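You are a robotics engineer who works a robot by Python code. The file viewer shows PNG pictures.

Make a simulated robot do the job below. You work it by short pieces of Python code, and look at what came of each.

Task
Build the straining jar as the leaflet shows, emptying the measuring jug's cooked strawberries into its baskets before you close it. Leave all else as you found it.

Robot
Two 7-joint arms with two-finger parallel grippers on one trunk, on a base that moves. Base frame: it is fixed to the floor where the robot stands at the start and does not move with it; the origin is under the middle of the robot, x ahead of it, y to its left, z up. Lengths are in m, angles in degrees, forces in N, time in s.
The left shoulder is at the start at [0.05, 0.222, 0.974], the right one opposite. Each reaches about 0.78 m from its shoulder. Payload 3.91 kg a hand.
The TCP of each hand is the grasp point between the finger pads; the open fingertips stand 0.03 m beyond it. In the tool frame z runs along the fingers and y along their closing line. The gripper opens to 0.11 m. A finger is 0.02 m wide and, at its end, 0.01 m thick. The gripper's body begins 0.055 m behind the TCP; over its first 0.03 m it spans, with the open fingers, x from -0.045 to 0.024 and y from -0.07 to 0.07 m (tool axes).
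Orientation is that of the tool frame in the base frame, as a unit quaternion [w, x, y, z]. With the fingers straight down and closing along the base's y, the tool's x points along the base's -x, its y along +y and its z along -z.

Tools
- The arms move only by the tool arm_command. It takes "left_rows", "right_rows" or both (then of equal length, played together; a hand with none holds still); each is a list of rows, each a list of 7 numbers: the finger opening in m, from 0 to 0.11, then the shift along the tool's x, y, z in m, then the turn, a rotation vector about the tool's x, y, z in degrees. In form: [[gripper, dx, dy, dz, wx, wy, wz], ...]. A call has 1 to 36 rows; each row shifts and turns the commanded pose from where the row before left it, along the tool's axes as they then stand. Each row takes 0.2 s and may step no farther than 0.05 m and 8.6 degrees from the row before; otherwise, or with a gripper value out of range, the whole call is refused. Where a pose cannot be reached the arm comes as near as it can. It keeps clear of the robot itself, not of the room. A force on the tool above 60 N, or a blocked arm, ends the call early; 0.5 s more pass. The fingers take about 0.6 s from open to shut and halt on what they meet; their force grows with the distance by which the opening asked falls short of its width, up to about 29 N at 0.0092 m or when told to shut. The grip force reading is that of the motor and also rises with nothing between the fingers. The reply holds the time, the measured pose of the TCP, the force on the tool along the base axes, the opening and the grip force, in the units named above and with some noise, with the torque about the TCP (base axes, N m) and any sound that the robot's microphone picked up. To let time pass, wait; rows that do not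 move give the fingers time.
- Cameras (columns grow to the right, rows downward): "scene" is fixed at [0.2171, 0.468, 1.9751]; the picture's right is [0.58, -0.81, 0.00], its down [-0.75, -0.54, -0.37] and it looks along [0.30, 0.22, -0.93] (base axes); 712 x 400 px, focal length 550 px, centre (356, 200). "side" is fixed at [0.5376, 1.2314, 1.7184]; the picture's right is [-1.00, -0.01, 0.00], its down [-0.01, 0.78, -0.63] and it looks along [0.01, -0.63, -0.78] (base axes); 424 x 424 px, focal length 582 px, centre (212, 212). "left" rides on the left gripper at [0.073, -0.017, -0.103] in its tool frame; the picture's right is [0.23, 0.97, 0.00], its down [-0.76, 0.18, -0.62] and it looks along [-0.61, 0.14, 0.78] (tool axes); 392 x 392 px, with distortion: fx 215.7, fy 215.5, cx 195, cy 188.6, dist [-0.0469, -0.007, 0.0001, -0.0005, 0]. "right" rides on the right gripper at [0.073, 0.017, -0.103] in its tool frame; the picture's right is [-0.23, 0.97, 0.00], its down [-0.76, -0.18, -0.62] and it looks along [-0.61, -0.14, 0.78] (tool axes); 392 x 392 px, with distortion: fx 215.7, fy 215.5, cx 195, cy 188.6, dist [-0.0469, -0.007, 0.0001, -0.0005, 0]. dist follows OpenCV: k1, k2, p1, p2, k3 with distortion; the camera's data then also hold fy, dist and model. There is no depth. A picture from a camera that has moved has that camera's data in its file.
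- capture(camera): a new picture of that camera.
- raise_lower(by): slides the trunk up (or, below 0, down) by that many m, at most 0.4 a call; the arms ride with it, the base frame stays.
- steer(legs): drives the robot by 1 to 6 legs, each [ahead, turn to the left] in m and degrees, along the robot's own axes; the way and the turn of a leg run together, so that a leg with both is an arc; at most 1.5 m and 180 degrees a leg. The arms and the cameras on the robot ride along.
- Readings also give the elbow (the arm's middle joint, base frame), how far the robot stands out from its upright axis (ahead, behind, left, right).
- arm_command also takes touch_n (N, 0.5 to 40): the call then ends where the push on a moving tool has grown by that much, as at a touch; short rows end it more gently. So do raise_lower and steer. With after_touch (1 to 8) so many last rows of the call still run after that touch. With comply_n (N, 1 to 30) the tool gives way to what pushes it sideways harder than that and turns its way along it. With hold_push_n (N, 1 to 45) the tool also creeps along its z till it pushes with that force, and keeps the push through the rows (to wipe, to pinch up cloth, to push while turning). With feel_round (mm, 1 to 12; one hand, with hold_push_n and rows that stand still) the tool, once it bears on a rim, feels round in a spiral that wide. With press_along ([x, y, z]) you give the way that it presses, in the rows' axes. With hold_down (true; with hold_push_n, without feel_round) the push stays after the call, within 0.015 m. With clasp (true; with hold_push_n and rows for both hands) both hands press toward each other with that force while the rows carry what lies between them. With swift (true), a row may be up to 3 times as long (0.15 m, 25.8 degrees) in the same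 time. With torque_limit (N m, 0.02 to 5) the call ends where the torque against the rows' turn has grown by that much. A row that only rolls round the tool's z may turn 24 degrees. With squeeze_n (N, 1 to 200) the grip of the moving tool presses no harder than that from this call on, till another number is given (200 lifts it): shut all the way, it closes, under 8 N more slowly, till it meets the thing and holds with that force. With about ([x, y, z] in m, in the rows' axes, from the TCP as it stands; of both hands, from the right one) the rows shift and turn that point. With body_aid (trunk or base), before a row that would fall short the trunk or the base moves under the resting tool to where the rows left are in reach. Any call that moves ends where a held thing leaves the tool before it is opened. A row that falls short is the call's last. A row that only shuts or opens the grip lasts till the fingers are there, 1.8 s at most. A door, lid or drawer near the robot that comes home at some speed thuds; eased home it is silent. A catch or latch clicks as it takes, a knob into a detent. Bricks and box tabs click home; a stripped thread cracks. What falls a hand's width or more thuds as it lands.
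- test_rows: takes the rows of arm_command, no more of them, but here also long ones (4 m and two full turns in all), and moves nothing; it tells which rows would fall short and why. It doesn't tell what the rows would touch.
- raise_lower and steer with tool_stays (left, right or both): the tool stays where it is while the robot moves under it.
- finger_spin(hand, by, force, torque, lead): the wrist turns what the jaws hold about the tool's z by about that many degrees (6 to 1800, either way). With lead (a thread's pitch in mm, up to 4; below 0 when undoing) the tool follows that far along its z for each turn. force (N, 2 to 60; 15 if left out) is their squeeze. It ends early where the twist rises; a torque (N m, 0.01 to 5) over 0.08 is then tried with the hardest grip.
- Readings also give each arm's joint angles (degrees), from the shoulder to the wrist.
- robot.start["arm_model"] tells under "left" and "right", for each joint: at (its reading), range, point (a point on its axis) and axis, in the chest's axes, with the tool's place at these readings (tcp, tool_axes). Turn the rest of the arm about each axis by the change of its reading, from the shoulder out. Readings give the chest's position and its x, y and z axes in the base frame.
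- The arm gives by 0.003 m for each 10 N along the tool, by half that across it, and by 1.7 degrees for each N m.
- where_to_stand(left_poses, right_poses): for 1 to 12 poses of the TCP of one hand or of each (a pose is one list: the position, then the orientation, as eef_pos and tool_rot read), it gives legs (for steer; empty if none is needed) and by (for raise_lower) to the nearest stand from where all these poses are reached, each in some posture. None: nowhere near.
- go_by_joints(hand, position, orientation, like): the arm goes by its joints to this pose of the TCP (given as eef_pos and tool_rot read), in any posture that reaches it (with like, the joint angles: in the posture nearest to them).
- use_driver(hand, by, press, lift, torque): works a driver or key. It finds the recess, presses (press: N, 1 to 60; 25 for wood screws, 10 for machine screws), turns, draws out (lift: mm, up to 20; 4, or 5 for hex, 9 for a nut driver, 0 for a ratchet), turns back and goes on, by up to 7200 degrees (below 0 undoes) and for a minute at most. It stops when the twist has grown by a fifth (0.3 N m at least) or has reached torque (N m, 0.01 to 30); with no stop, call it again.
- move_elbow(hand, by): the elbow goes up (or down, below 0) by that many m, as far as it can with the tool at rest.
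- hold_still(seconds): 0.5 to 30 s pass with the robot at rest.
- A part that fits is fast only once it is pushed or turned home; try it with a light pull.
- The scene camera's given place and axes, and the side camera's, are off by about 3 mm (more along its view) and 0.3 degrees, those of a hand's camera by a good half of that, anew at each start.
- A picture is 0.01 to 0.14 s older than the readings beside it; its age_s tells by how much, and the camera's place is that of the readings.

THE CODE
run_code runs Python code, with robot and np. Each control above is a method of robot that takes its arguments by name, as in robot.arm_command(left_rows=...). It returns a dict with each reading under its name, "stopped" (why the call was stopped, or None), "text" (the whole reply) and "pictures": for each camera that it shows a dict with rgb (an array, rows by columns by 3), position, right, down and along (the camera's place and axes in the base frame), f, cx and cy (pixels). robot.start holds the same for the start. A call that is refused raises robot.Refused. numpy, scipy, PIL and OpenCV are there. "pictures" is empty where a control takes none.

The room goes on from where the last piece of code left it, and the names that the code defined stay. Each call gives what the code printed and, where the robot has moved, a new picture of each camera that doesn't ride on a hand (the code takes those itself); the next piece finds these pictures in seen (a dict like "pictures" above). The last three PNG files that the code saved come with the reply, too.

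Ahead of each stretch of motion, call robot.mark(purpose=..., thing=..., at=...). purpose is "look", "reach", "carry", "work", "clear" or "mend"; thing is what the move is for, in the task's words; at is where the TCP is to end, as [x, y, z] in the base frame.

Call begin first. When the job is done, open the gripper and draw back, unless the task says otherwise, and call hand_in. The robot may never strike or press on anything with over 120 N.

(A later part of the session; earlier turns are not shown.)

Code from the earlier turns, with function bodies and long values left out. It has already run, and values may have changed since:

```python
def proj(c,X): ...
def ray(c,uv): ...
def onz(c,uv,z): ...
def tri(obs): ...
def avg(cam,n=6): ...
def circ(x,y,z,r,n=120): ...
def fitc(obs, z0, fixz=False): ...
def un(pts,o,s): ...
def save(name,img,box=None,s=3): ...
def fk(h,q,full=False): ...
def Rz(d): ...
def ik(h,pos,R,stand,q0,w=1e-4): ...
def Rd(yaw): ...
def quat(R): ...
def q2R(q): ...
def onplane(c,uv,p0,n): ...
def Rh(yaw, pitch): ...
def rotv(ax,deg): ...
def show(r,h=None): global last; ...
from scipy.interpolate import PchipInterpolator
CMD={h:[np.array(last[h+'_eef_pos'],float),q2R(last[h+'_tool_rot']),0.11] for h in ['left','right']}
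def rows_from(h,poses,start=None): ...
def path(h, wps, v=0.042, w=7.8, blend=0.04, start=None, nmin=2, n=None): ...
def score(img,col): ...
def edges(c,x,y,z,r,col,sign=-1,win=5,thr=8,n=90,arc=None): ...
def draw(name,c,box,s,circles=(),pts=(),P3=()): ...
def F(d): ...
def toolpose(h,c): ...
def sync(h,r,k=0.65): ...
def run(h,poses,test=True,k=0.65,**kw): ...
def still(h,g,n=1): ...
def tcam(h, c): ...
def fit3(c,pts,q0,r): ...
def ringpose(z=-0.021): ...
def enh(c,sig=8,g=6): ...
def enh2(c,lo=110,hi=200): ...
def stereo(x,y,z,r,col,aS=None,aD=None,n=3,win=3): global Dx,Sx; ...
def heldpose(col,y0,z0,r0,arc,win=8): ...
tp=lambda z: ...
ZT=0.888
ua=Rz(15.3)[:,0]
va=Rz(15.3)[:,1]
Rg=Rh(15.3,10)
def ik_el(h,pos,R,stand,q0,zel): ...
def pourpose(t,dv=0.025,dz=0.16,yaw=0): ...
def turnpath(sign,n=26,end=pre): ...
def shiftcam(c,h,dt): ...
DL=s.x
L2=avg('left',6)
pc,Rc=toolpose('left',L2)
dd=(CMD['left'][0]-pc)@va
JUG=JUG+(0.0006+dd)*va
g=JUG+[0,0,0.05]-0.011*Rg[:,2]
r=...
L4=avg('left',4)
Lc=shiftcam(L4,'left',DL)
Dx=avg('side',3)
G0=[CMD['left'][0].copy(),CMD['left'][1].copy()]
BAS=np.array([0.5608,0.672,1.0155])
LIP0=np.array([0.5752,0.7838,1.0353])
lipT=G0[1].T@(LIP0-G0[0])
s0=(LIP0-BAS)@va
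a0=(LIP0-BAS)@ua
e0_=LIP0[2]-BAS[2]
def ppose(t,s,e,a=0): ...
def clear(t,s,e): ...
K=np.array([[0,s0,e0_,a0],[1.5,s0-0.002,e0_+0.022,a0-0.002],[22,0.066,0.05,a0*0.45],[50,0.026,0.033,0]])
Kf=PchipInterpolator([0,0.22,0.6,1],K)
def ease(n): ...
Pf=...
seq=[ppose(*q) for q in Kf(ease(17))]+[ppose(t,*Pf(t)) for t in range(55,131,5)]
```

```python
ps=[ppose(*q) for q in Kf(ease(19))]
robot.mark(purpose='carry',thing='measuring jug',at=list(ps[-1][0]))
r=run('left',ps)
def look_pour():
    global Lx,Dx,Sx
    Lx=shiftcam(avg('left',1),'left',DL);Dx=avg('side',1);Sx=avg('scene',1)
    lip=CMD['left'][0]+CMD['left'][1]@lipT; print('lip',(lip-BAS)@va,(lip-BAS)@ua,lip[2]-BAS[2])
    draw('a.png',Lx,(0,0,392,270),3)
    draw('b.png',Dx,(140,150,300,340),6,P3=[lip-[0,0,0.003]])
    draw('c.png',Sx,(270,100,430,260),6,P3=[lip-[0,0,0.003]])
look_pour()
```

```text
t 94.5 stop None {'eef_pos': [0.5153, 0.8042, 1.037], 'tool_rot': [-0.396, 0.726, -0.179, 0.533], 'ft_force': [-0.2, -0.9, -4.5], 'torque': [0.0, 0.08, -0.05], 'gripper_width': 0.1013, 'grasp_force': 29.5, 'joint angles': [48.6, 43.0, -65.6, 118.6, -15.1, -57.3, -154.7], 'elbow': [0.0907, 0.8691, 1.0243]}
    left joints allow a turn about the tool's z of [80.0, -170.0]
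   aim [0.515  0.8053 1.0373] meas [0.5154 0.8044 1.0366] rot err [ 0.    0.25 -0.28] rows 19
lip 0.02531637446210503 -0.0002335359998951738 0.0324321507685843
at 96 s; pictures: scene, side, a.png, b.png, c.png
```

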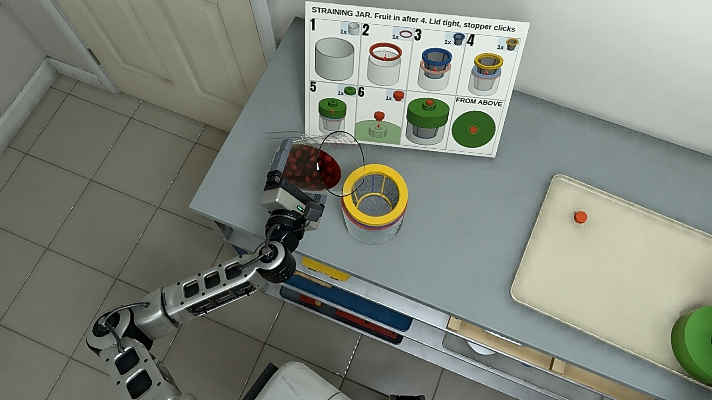

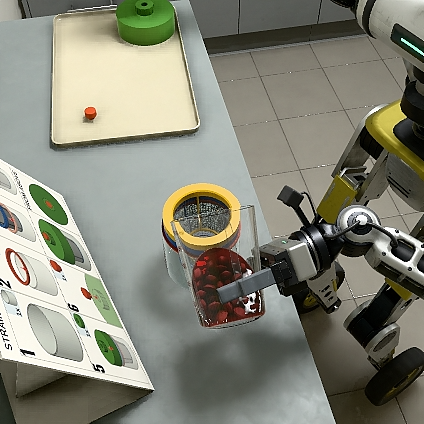

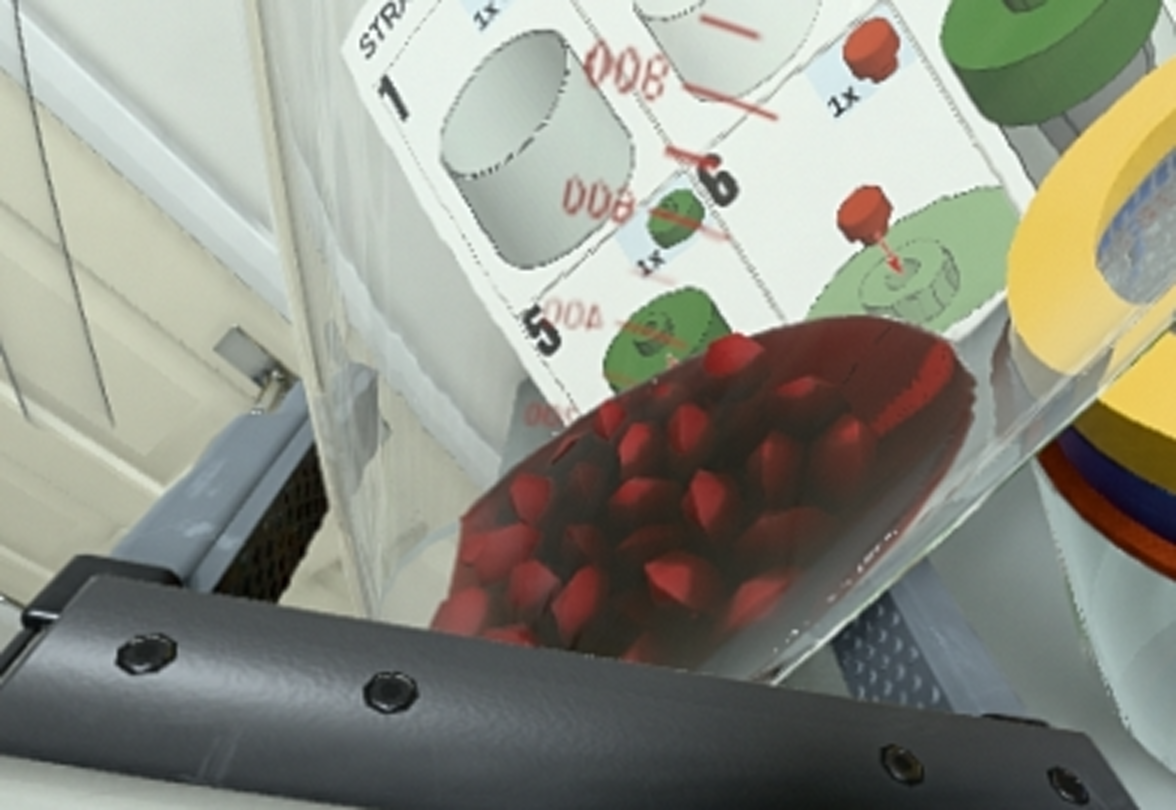

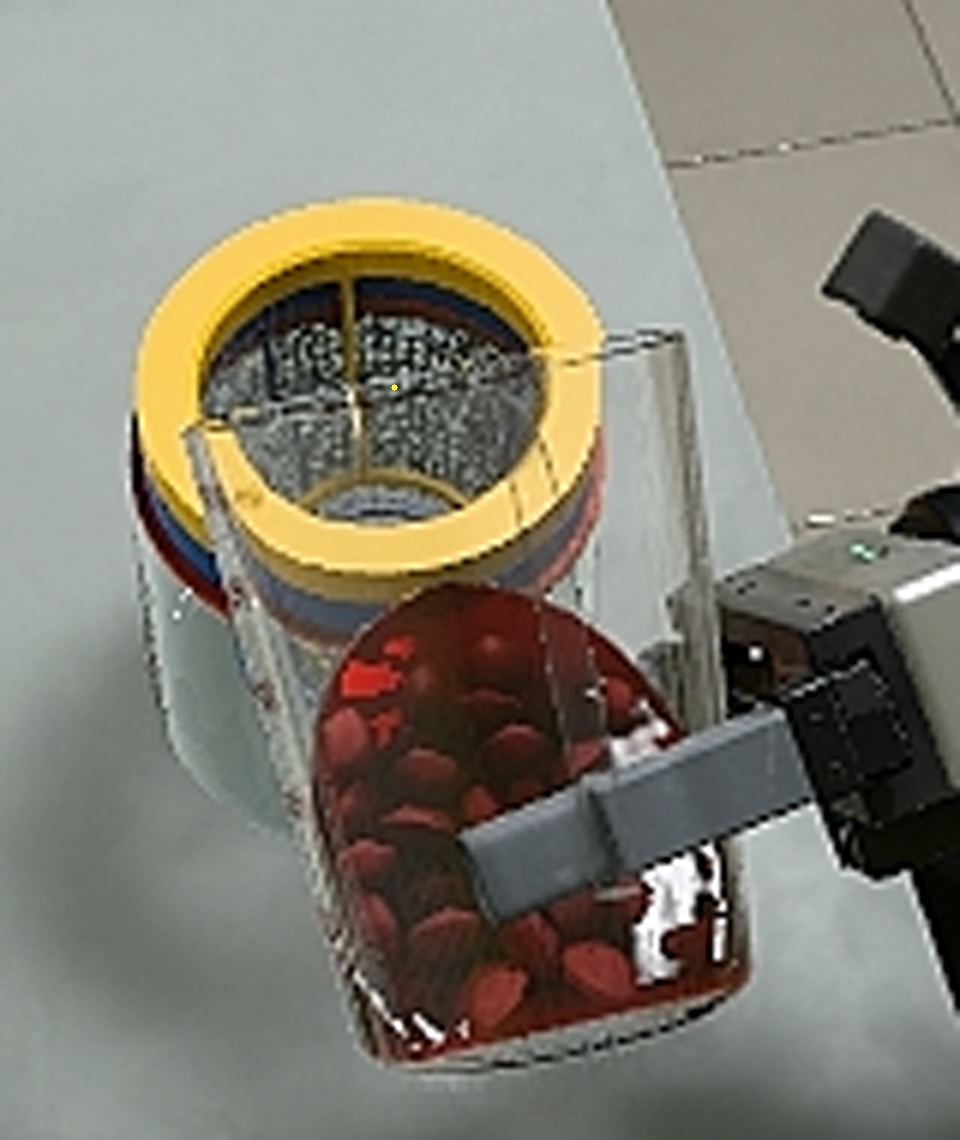

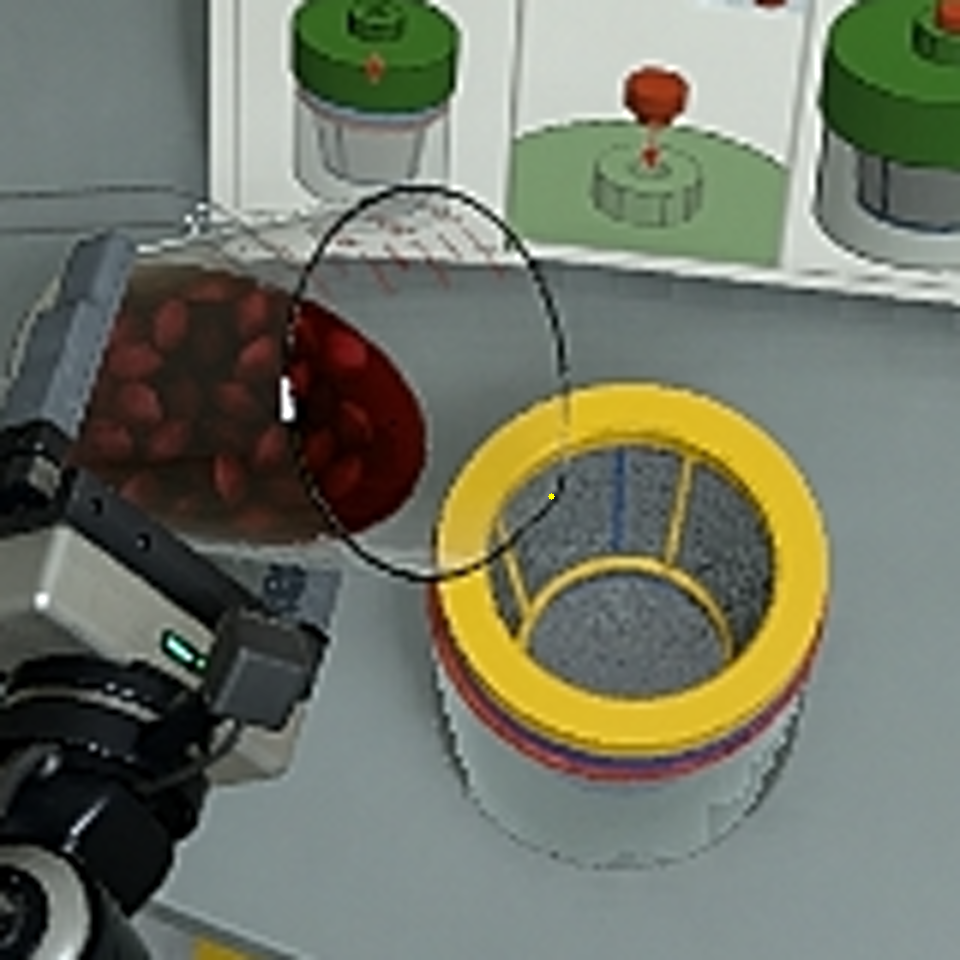

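```python
Pf=PchipInterpolator([50,62,75,90,110,140],[[0.026,0.033],[0.021,0.024],[0.019,0.016],[0.018,0.012],[0.016,0.011],[0.012,0.011]])
ts=[51.5,54,56.5,58.5]+list(np.arange(60,80.1,1.25))
ps=[ppose(t,*Pf(t)) for t in ts]
robot.mark(purpose='work',thing='measuring jug',at=list(ppose(125,*Pf(125))[0]))
r=run('left',ps)
look_pour()
```

```text
t 100.7 stop None {'eef_pos': [0.5187, 0.7882, 1.0774], 'tool_rot': [-0.552, 0.639, -0.329, 0.423], 'ft_force': [0.5, 0.4, -3.6], 'torque': [0.06, 0.05, -0.03], 'gripper_width': 0.1013, 'grasp_force': 29.1, 'joint angles': [80.5, 42.4, -98.1, 120.9, -14.7, -71.1, -161.3], 'elbow': [0.1337, 0.8976, 1.1299]}
    left joints allow a turn about the tool's z of [50.0, -270.0]
   aim [0.5195 0.7888 1.0773] meas [0.519  0.7883 1.0773] rot err [-0.24 -0.09  0.13] rows 21
lip 0.018301008867391264 -0.0002444858138550491 0.014493887646547021
at 102 s; pictures: scene, side, a.png, b.png, c.png
```

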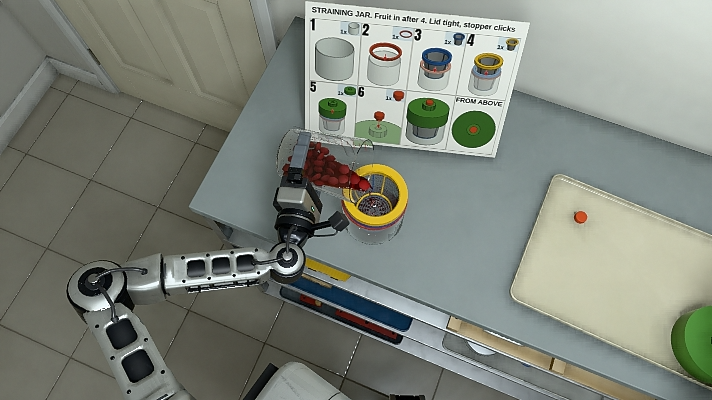

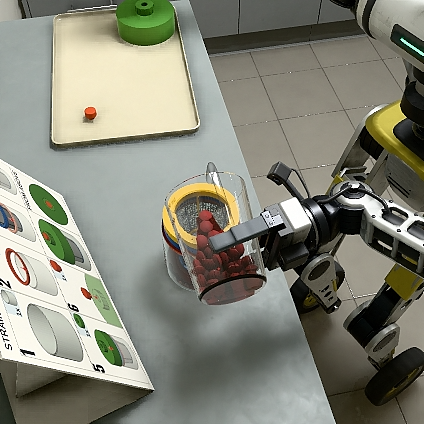

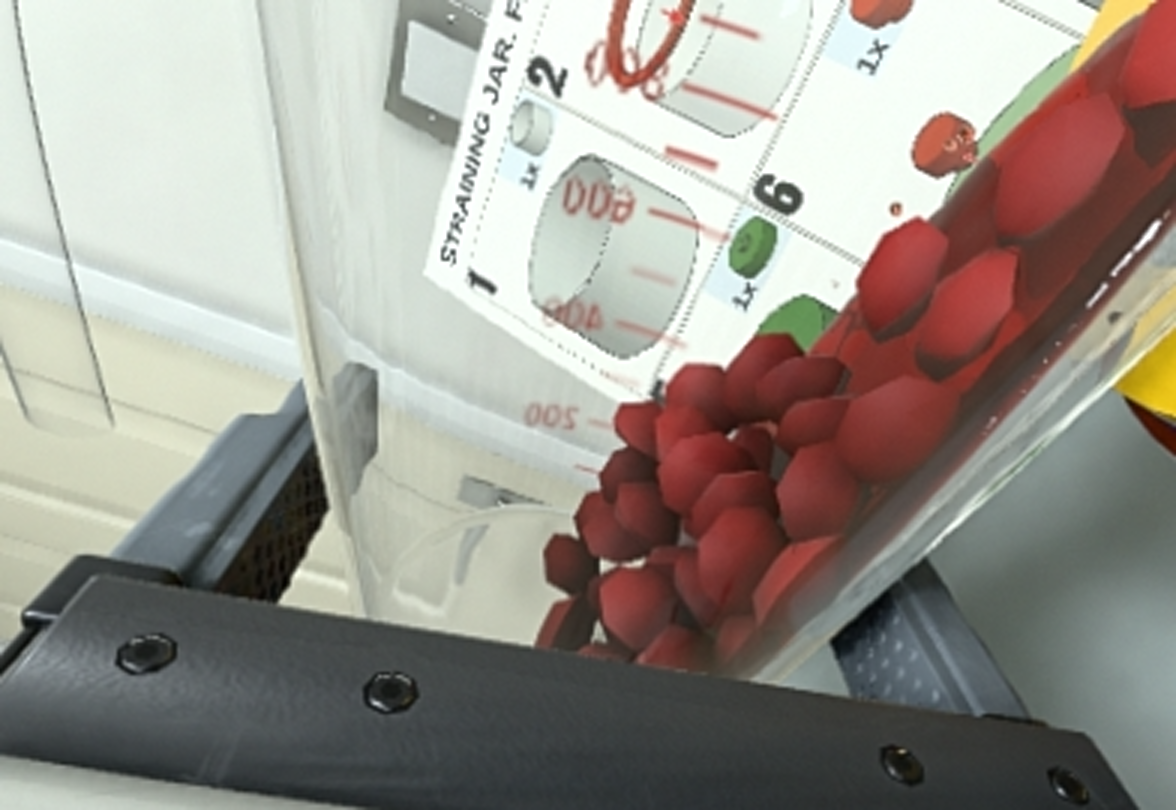

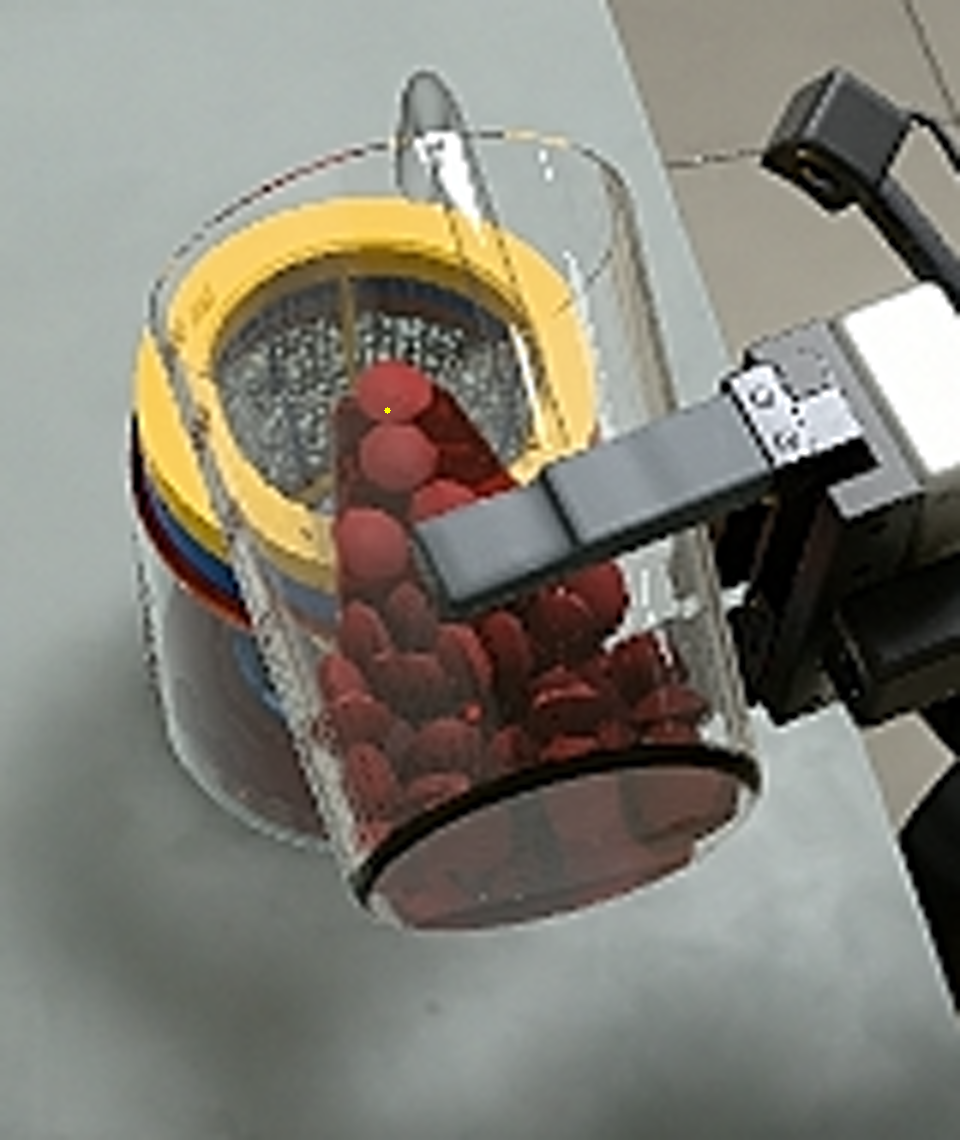

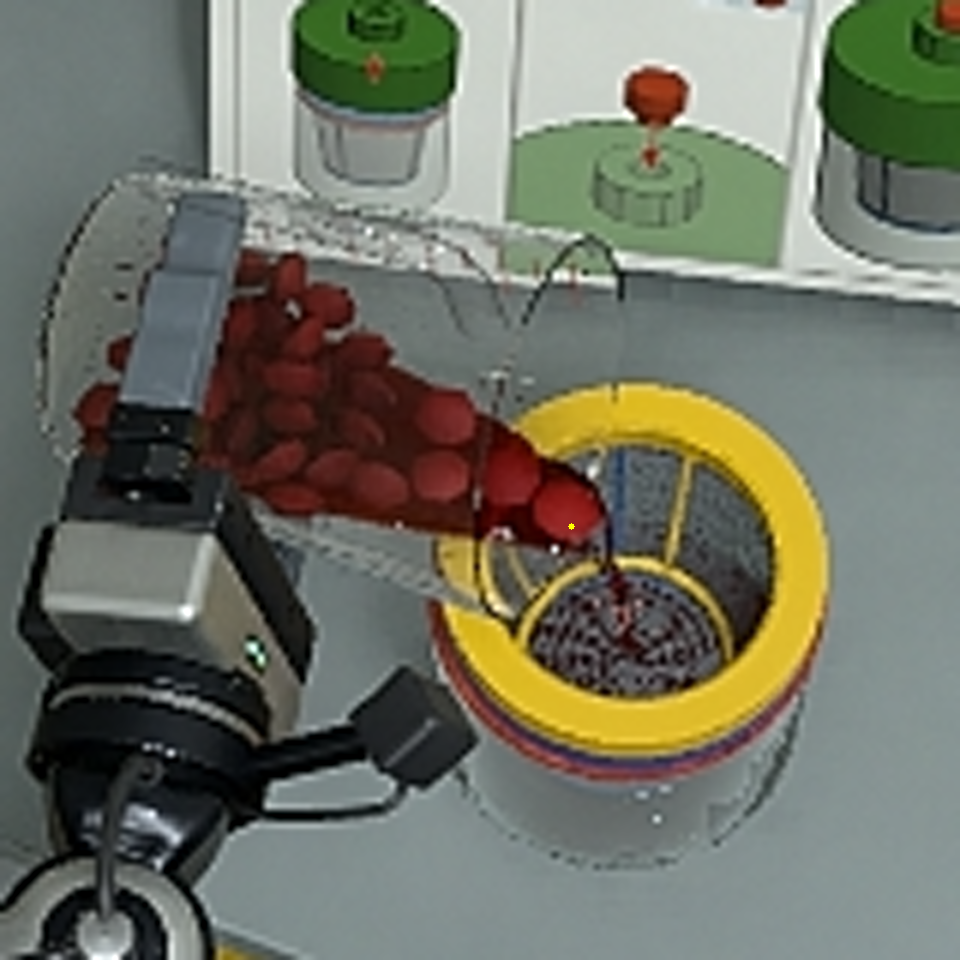

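```python
Pf=PchipInterpolator([50,62,75,80,90,110,140],[[0.026,0.033],[0.021,0.024],[0.019,0.016],[0.0186,0.0143],[0.019,0.0105],[0.019,0.009],[0.016,0.01]])
ps=[ppose(t,*Pf(t)) for t in np.arange(81,102.1,1.0)]
r=run('left',ps)
look_pour()
```

```text
t 110.1 stop None {'eef_pos': [0.5263, 0.7658, 1.1083], 'tool_rot': [0.645, -0.544, 0.43, -0.321], 'ft_force': [0.5, -0.6, -3.5], 'torque': [0.04, 0.04, -0.03], 'gripper_width': 0.101, 'grasp_force': 28.4, 'joint angles': [104.1, 32.4, -120.6, 121.7, -9.2, -79.6, -165.3], 'elbow': [0.18, 0.8774, 1.2266]}
    left joints allow a turn about the tool's z of [30.0, -340.0]
   aim [0.5261 0.7645 1.1082] meas [0.5263 0.7653 1.1078] rot err [ 0.18 -0.14 -0.  ] rows 22
lip 0.019543610500846048 0.00044055836499227514 0.008909614093377982
at 111 s; pictures: scene, side, a.png, b.png, c.png
```

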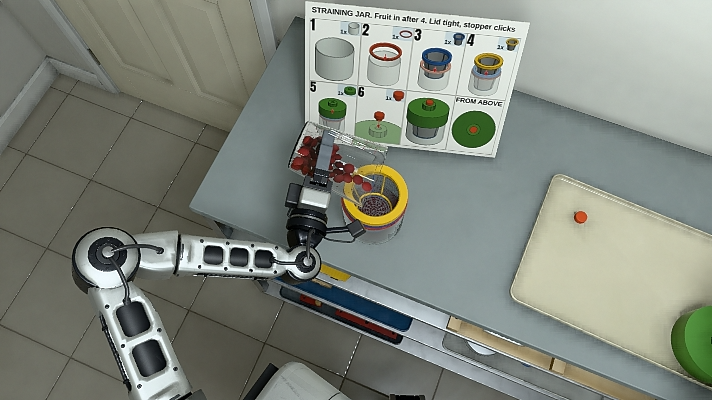

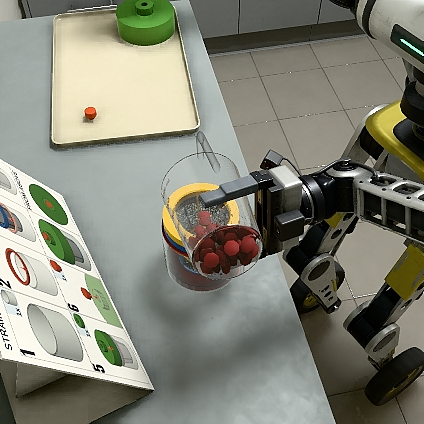

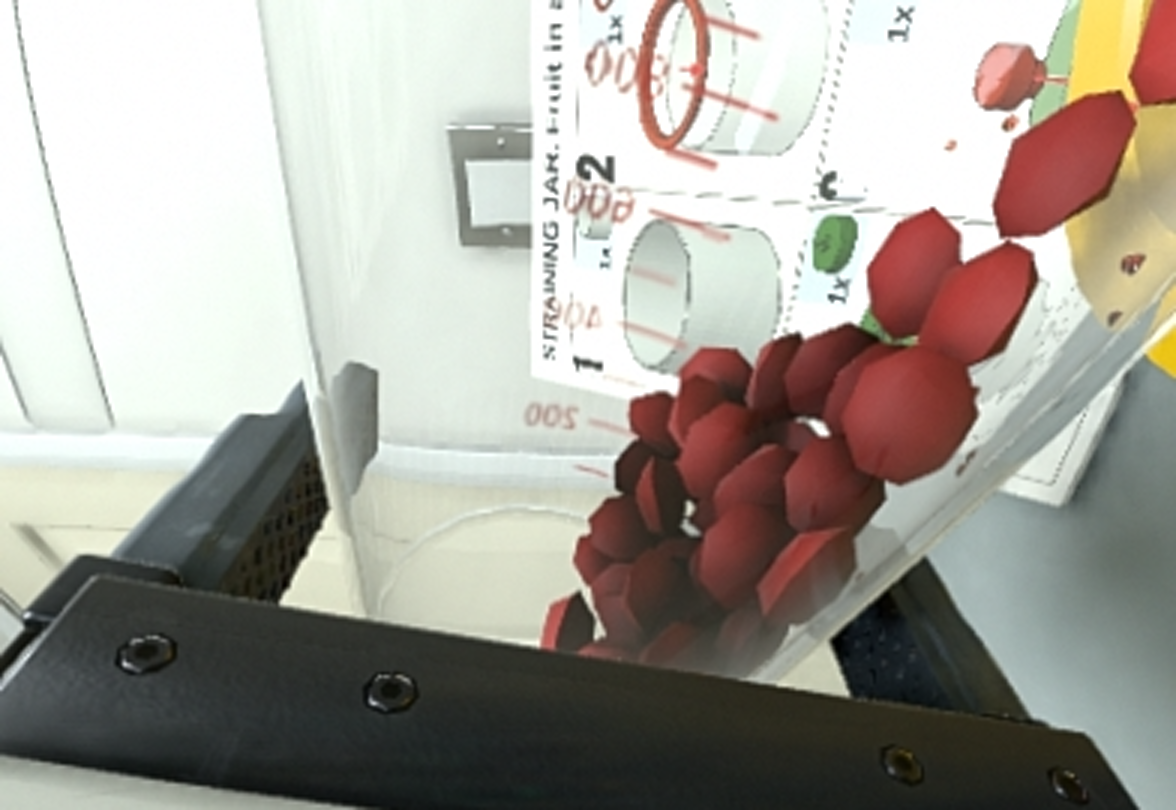

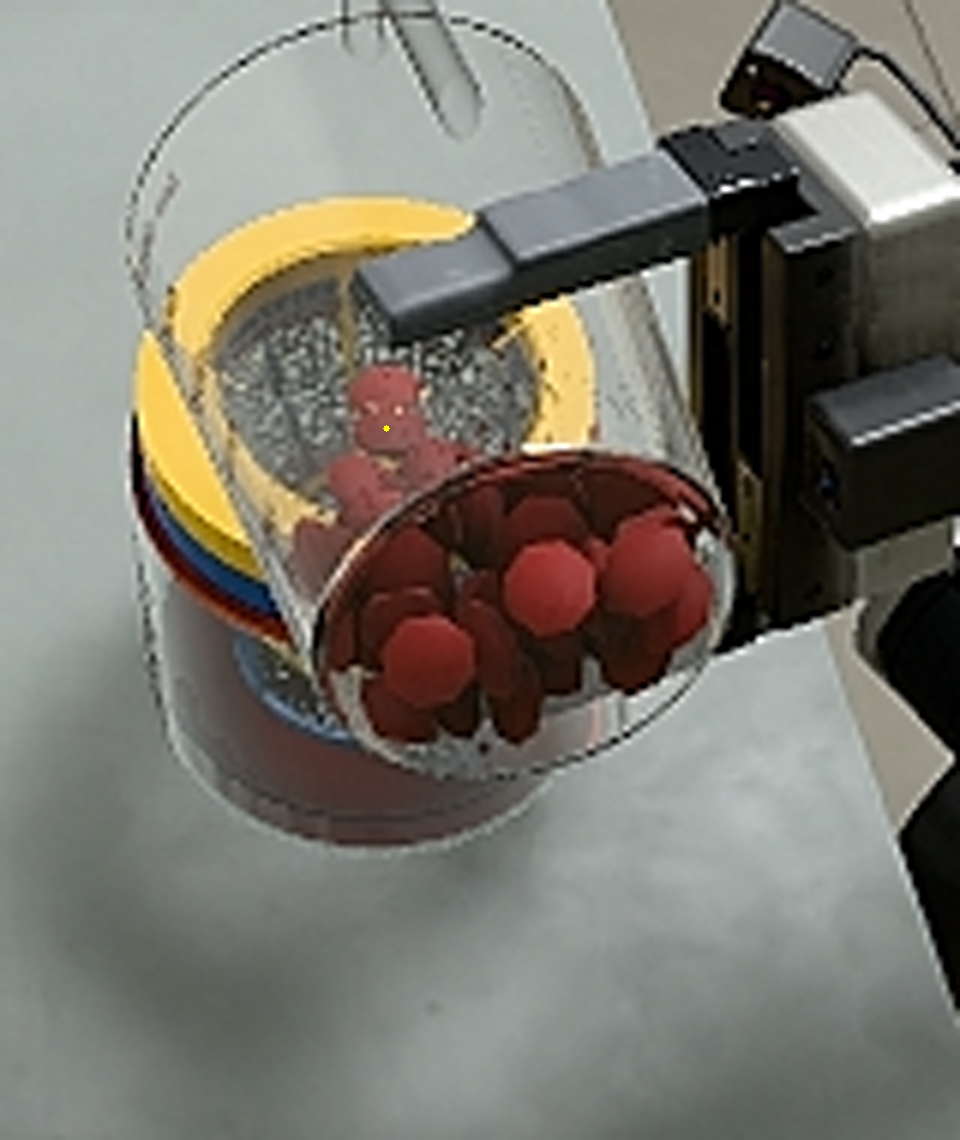

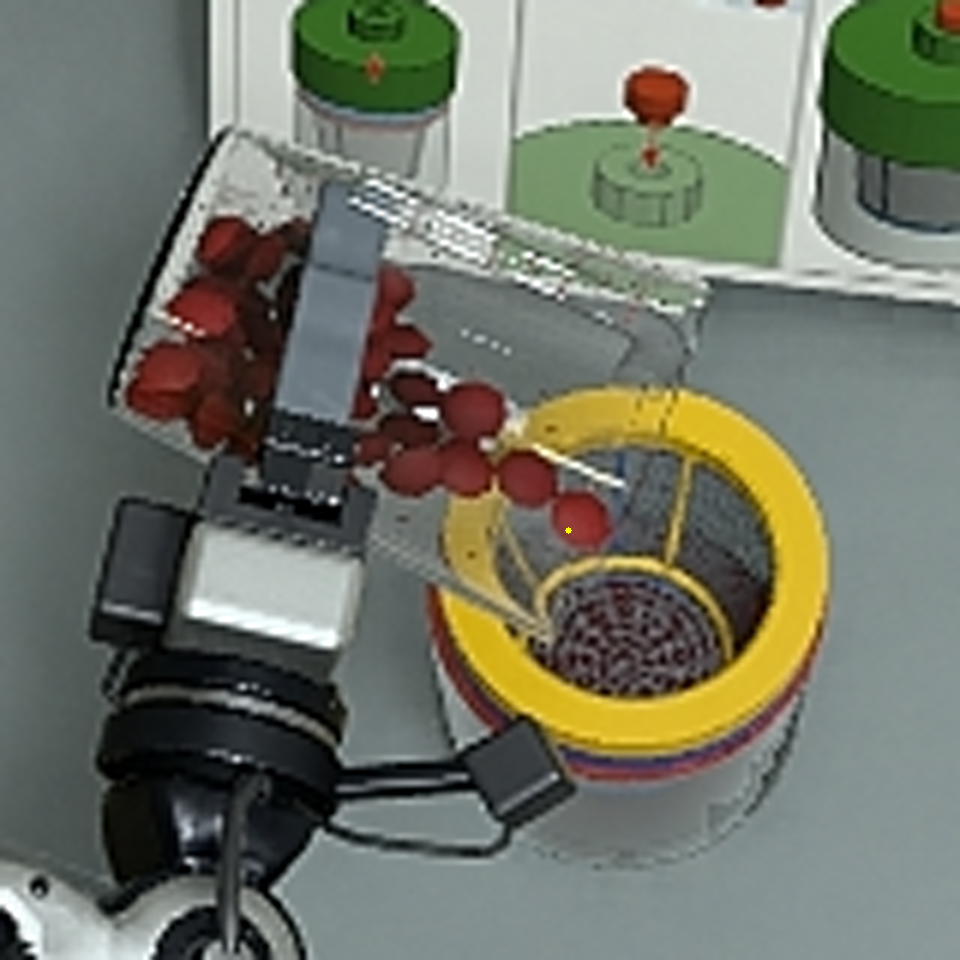

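```python
Pf2=PchipInterpolator([102,106,116,140],[[0.0192,0.009],[0.022,0.008],[0.023,0.008],[0.021,0.01]])
ps=[ppose(t,*Pf2(t)) for t in np.arange(102.4,116.1,0.4)]
r=run('left',ps)
look_pour()
```

```text
t 120.7 stop None {'eef_pos': [0.5304, 0.7477, 1.1232], 'tool_rot': [0.687, -0.478, 0.487, -0.251], 'ft_force': [0.5, -0.7, -2.3], 'torque': [0.02, 0.03, 0.02], 'gripper_width': 0.1009, 'grasp_force': 27.8, 'joint angles': [111.1, 26.2, -126.1, 122.0, -5.9, -82.7, -172.6], 'elbow': [0.2002, 0.8588, 1.2609]}
    left joints allow a turn about the tool's z of [20.0, -350.0]
   aim [0.531  0.7467 1.1237] meas [0.5305 0.7471 1.1235] rot err [-0.22  0.25 -0.03] rows 35
lip 0.023201608636307786 -0.0006114771844758382 0.007955067411215877
at 121 s; pictures: scene, side, a.png, b.png, c.png
```

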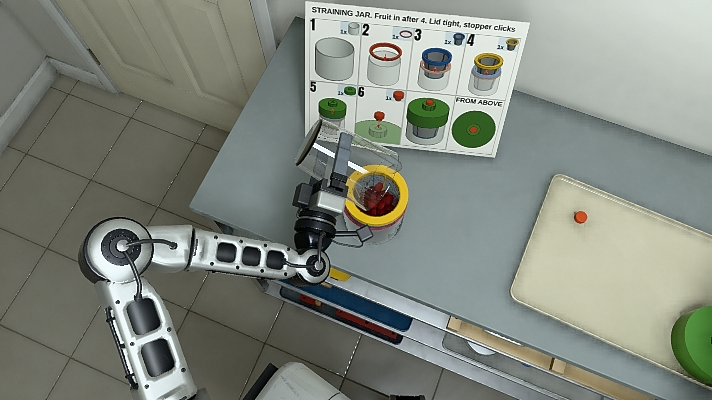

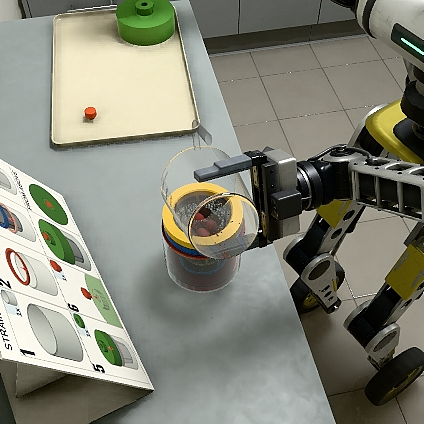

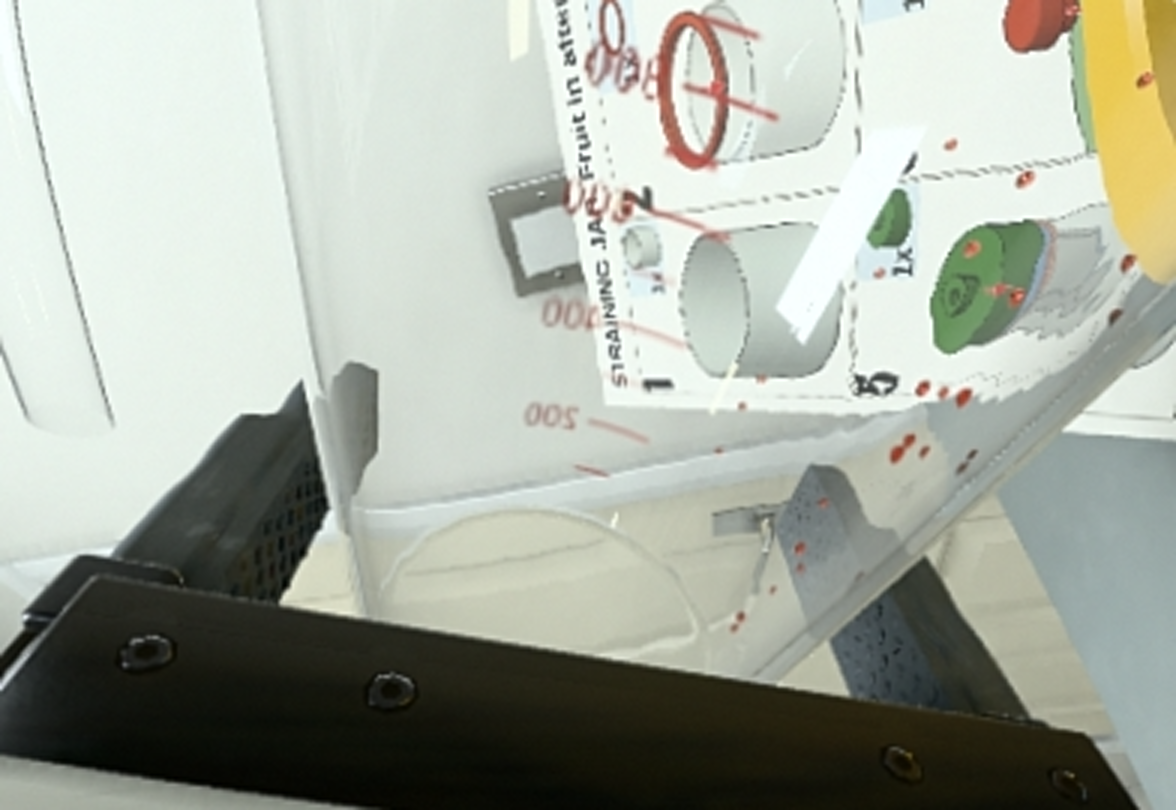

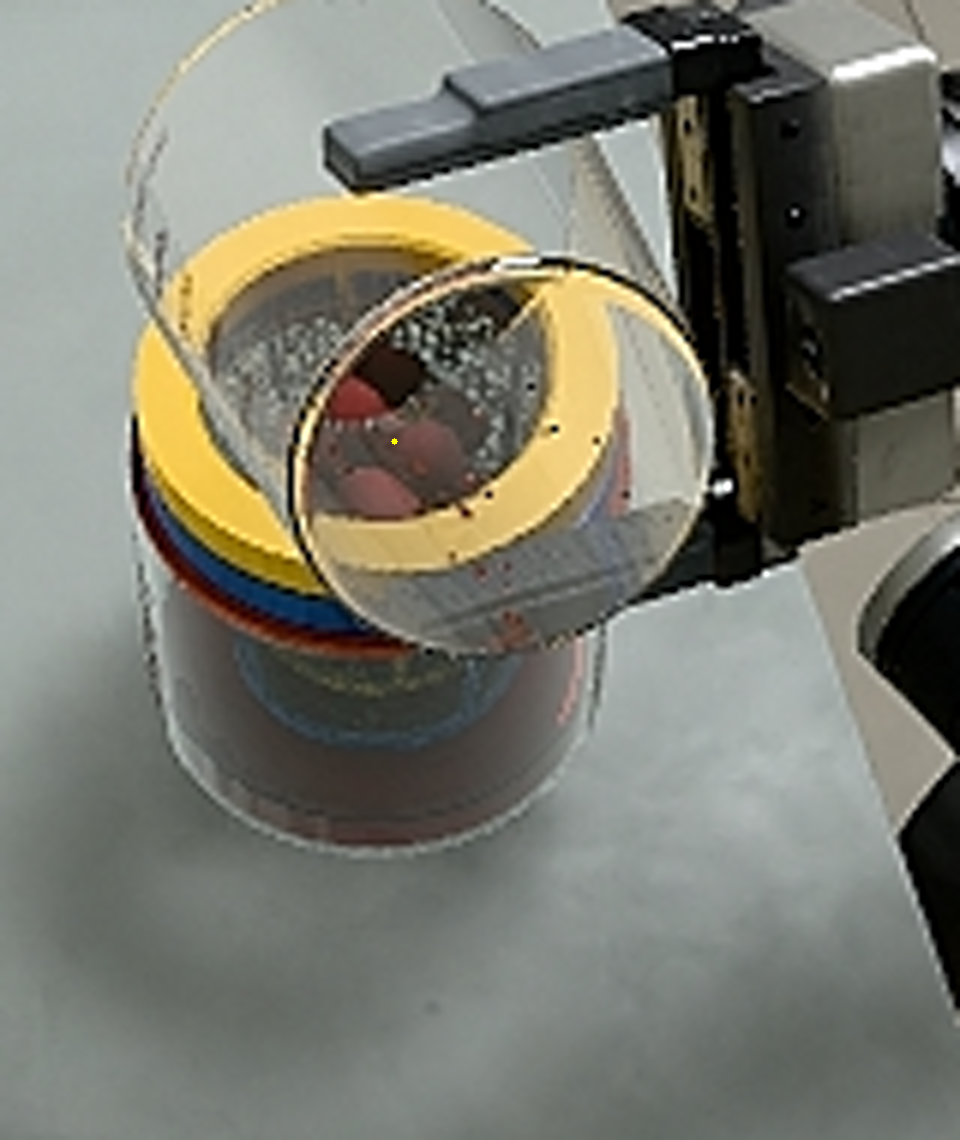

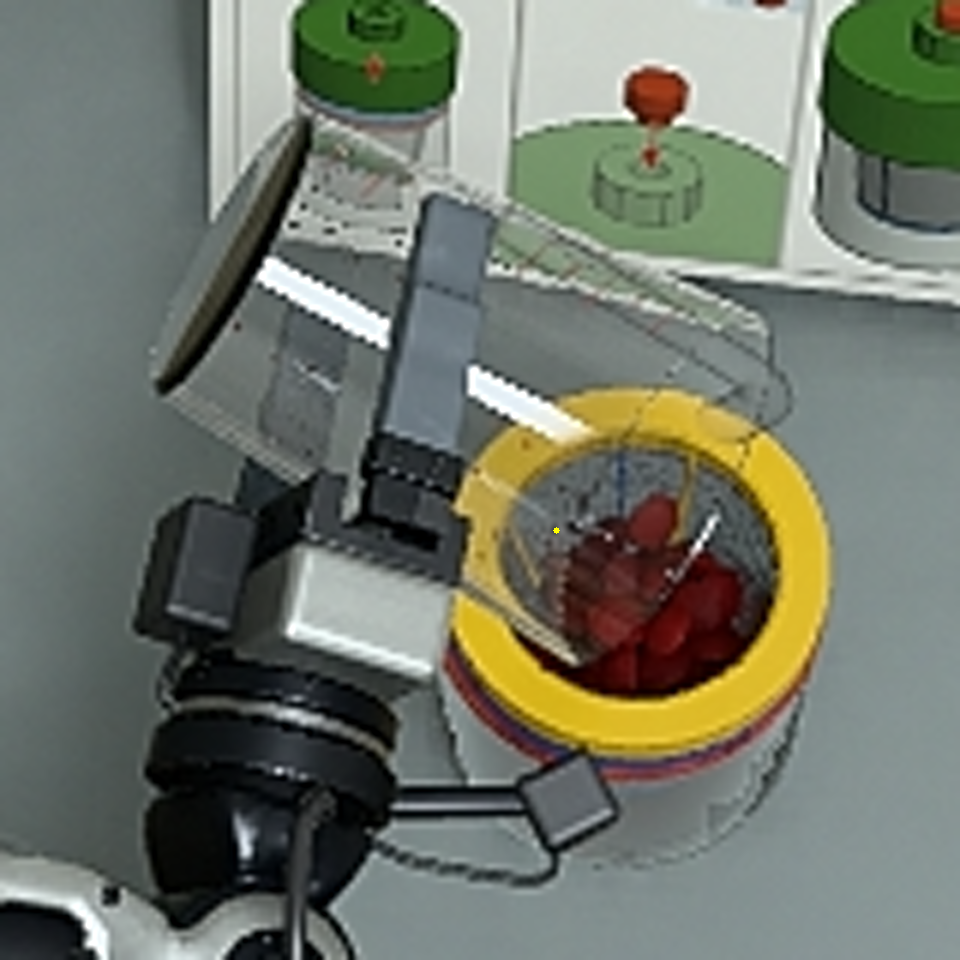

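```python
K2=np.array([[116,0.023,0.008,0],[95,0.023,0.018,0],[72,0.027,0.03,0],[50,0.038,0.042,0.004],[22,0.072,0.05,a0*0.55],[2,s0-0.002,e0_+0.022,a0-0.002],[0,s0,e0_+0.007,a0]])
Kf2=PchipInterpolator([0,0.165,0.335,0.5,0.71,0.9,1],K2)
ps=[ppose(*q) for q in Kf2(ease(23))]
print(min(clear(*q[:3])[0] for q in Kf2(ease(23))), max(np.linalg.norm(r_[4:]) for r_ in rows_from('left',ps)))
robot.mark(purpose='carry',thing='measuring jug',at=list(G0[0]))
r=run('left',ps)
r=run('left',path('left',[(G0[0]-[0,0,0.004],G0[1],0)],v=0.002),touch_n=3)
look_pour()
```

```text
0.008675330490571342 6.735271832836359
t 125.6 stop None {'eef_pos': [0.55, 0.8446, 0.9482], 'tool_rot': [-0.083, 0.758, 0.102, 0.639], 'ft_force': [0.1, -1.3, -1.8], 'torque': [-0.02, 0.0, 0.0], 'gripper_width': 0.1009, 'grasp_force': 28.3, 'joint angles': [67.0, 43.8, -96.7, 98.1, -28.8, -39.6, -71.1], 'elbow': [0.1163, 0.8921, 1.0821]}
    left joints allow a turn about the tool's z of [140.0, -290.0]
   aim [0.5493 0.8442 0.9473] meas [0.5495 0.8447 0.9483] rot err [-0.08 -0.32 -0.09] rows 23
t 127.6 stop stopped in row 8 (left hand): the force on the tool changed by as much as was asked; the commanded pose now lies on the row's line, as far along as the tool got {'eef_pos': [0.5496, 0.8445, 0.9418], 'tool_rot': [-0.084, 0.758, 0.102, 0.639], 'ft_force': [0.0, 0.4, 0.7], 'torque': [0.02, 0.01, -0.02], 'gripper_width': 0.1009, 'grasp_force': 28.2, 'joint angles': [65.8, 43.3, -96.3, 96.8, -30.6, -39.2, -70.1], 'elbow': [0.1176, 0.8897, 1.0774]}
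    left joints allow a turn about the tool's z of [140.0, -290.0]
    stopped in row 8 (left hand) the force on the tool changed by as much as was asked; the commanded pose now lies on the row's line, as far along as the tool got
   aim [0.5493 0.8442 0.9363] meas [0.5496 0.8448 0.9403] rot err [ 0.03 -0.28 -0.05] rows 8
lip 0.10462523820506056 0.043333566175128305 0.019984997395398496
at 128 s; pictures: scene, side, a.png, b.png, c.png
```

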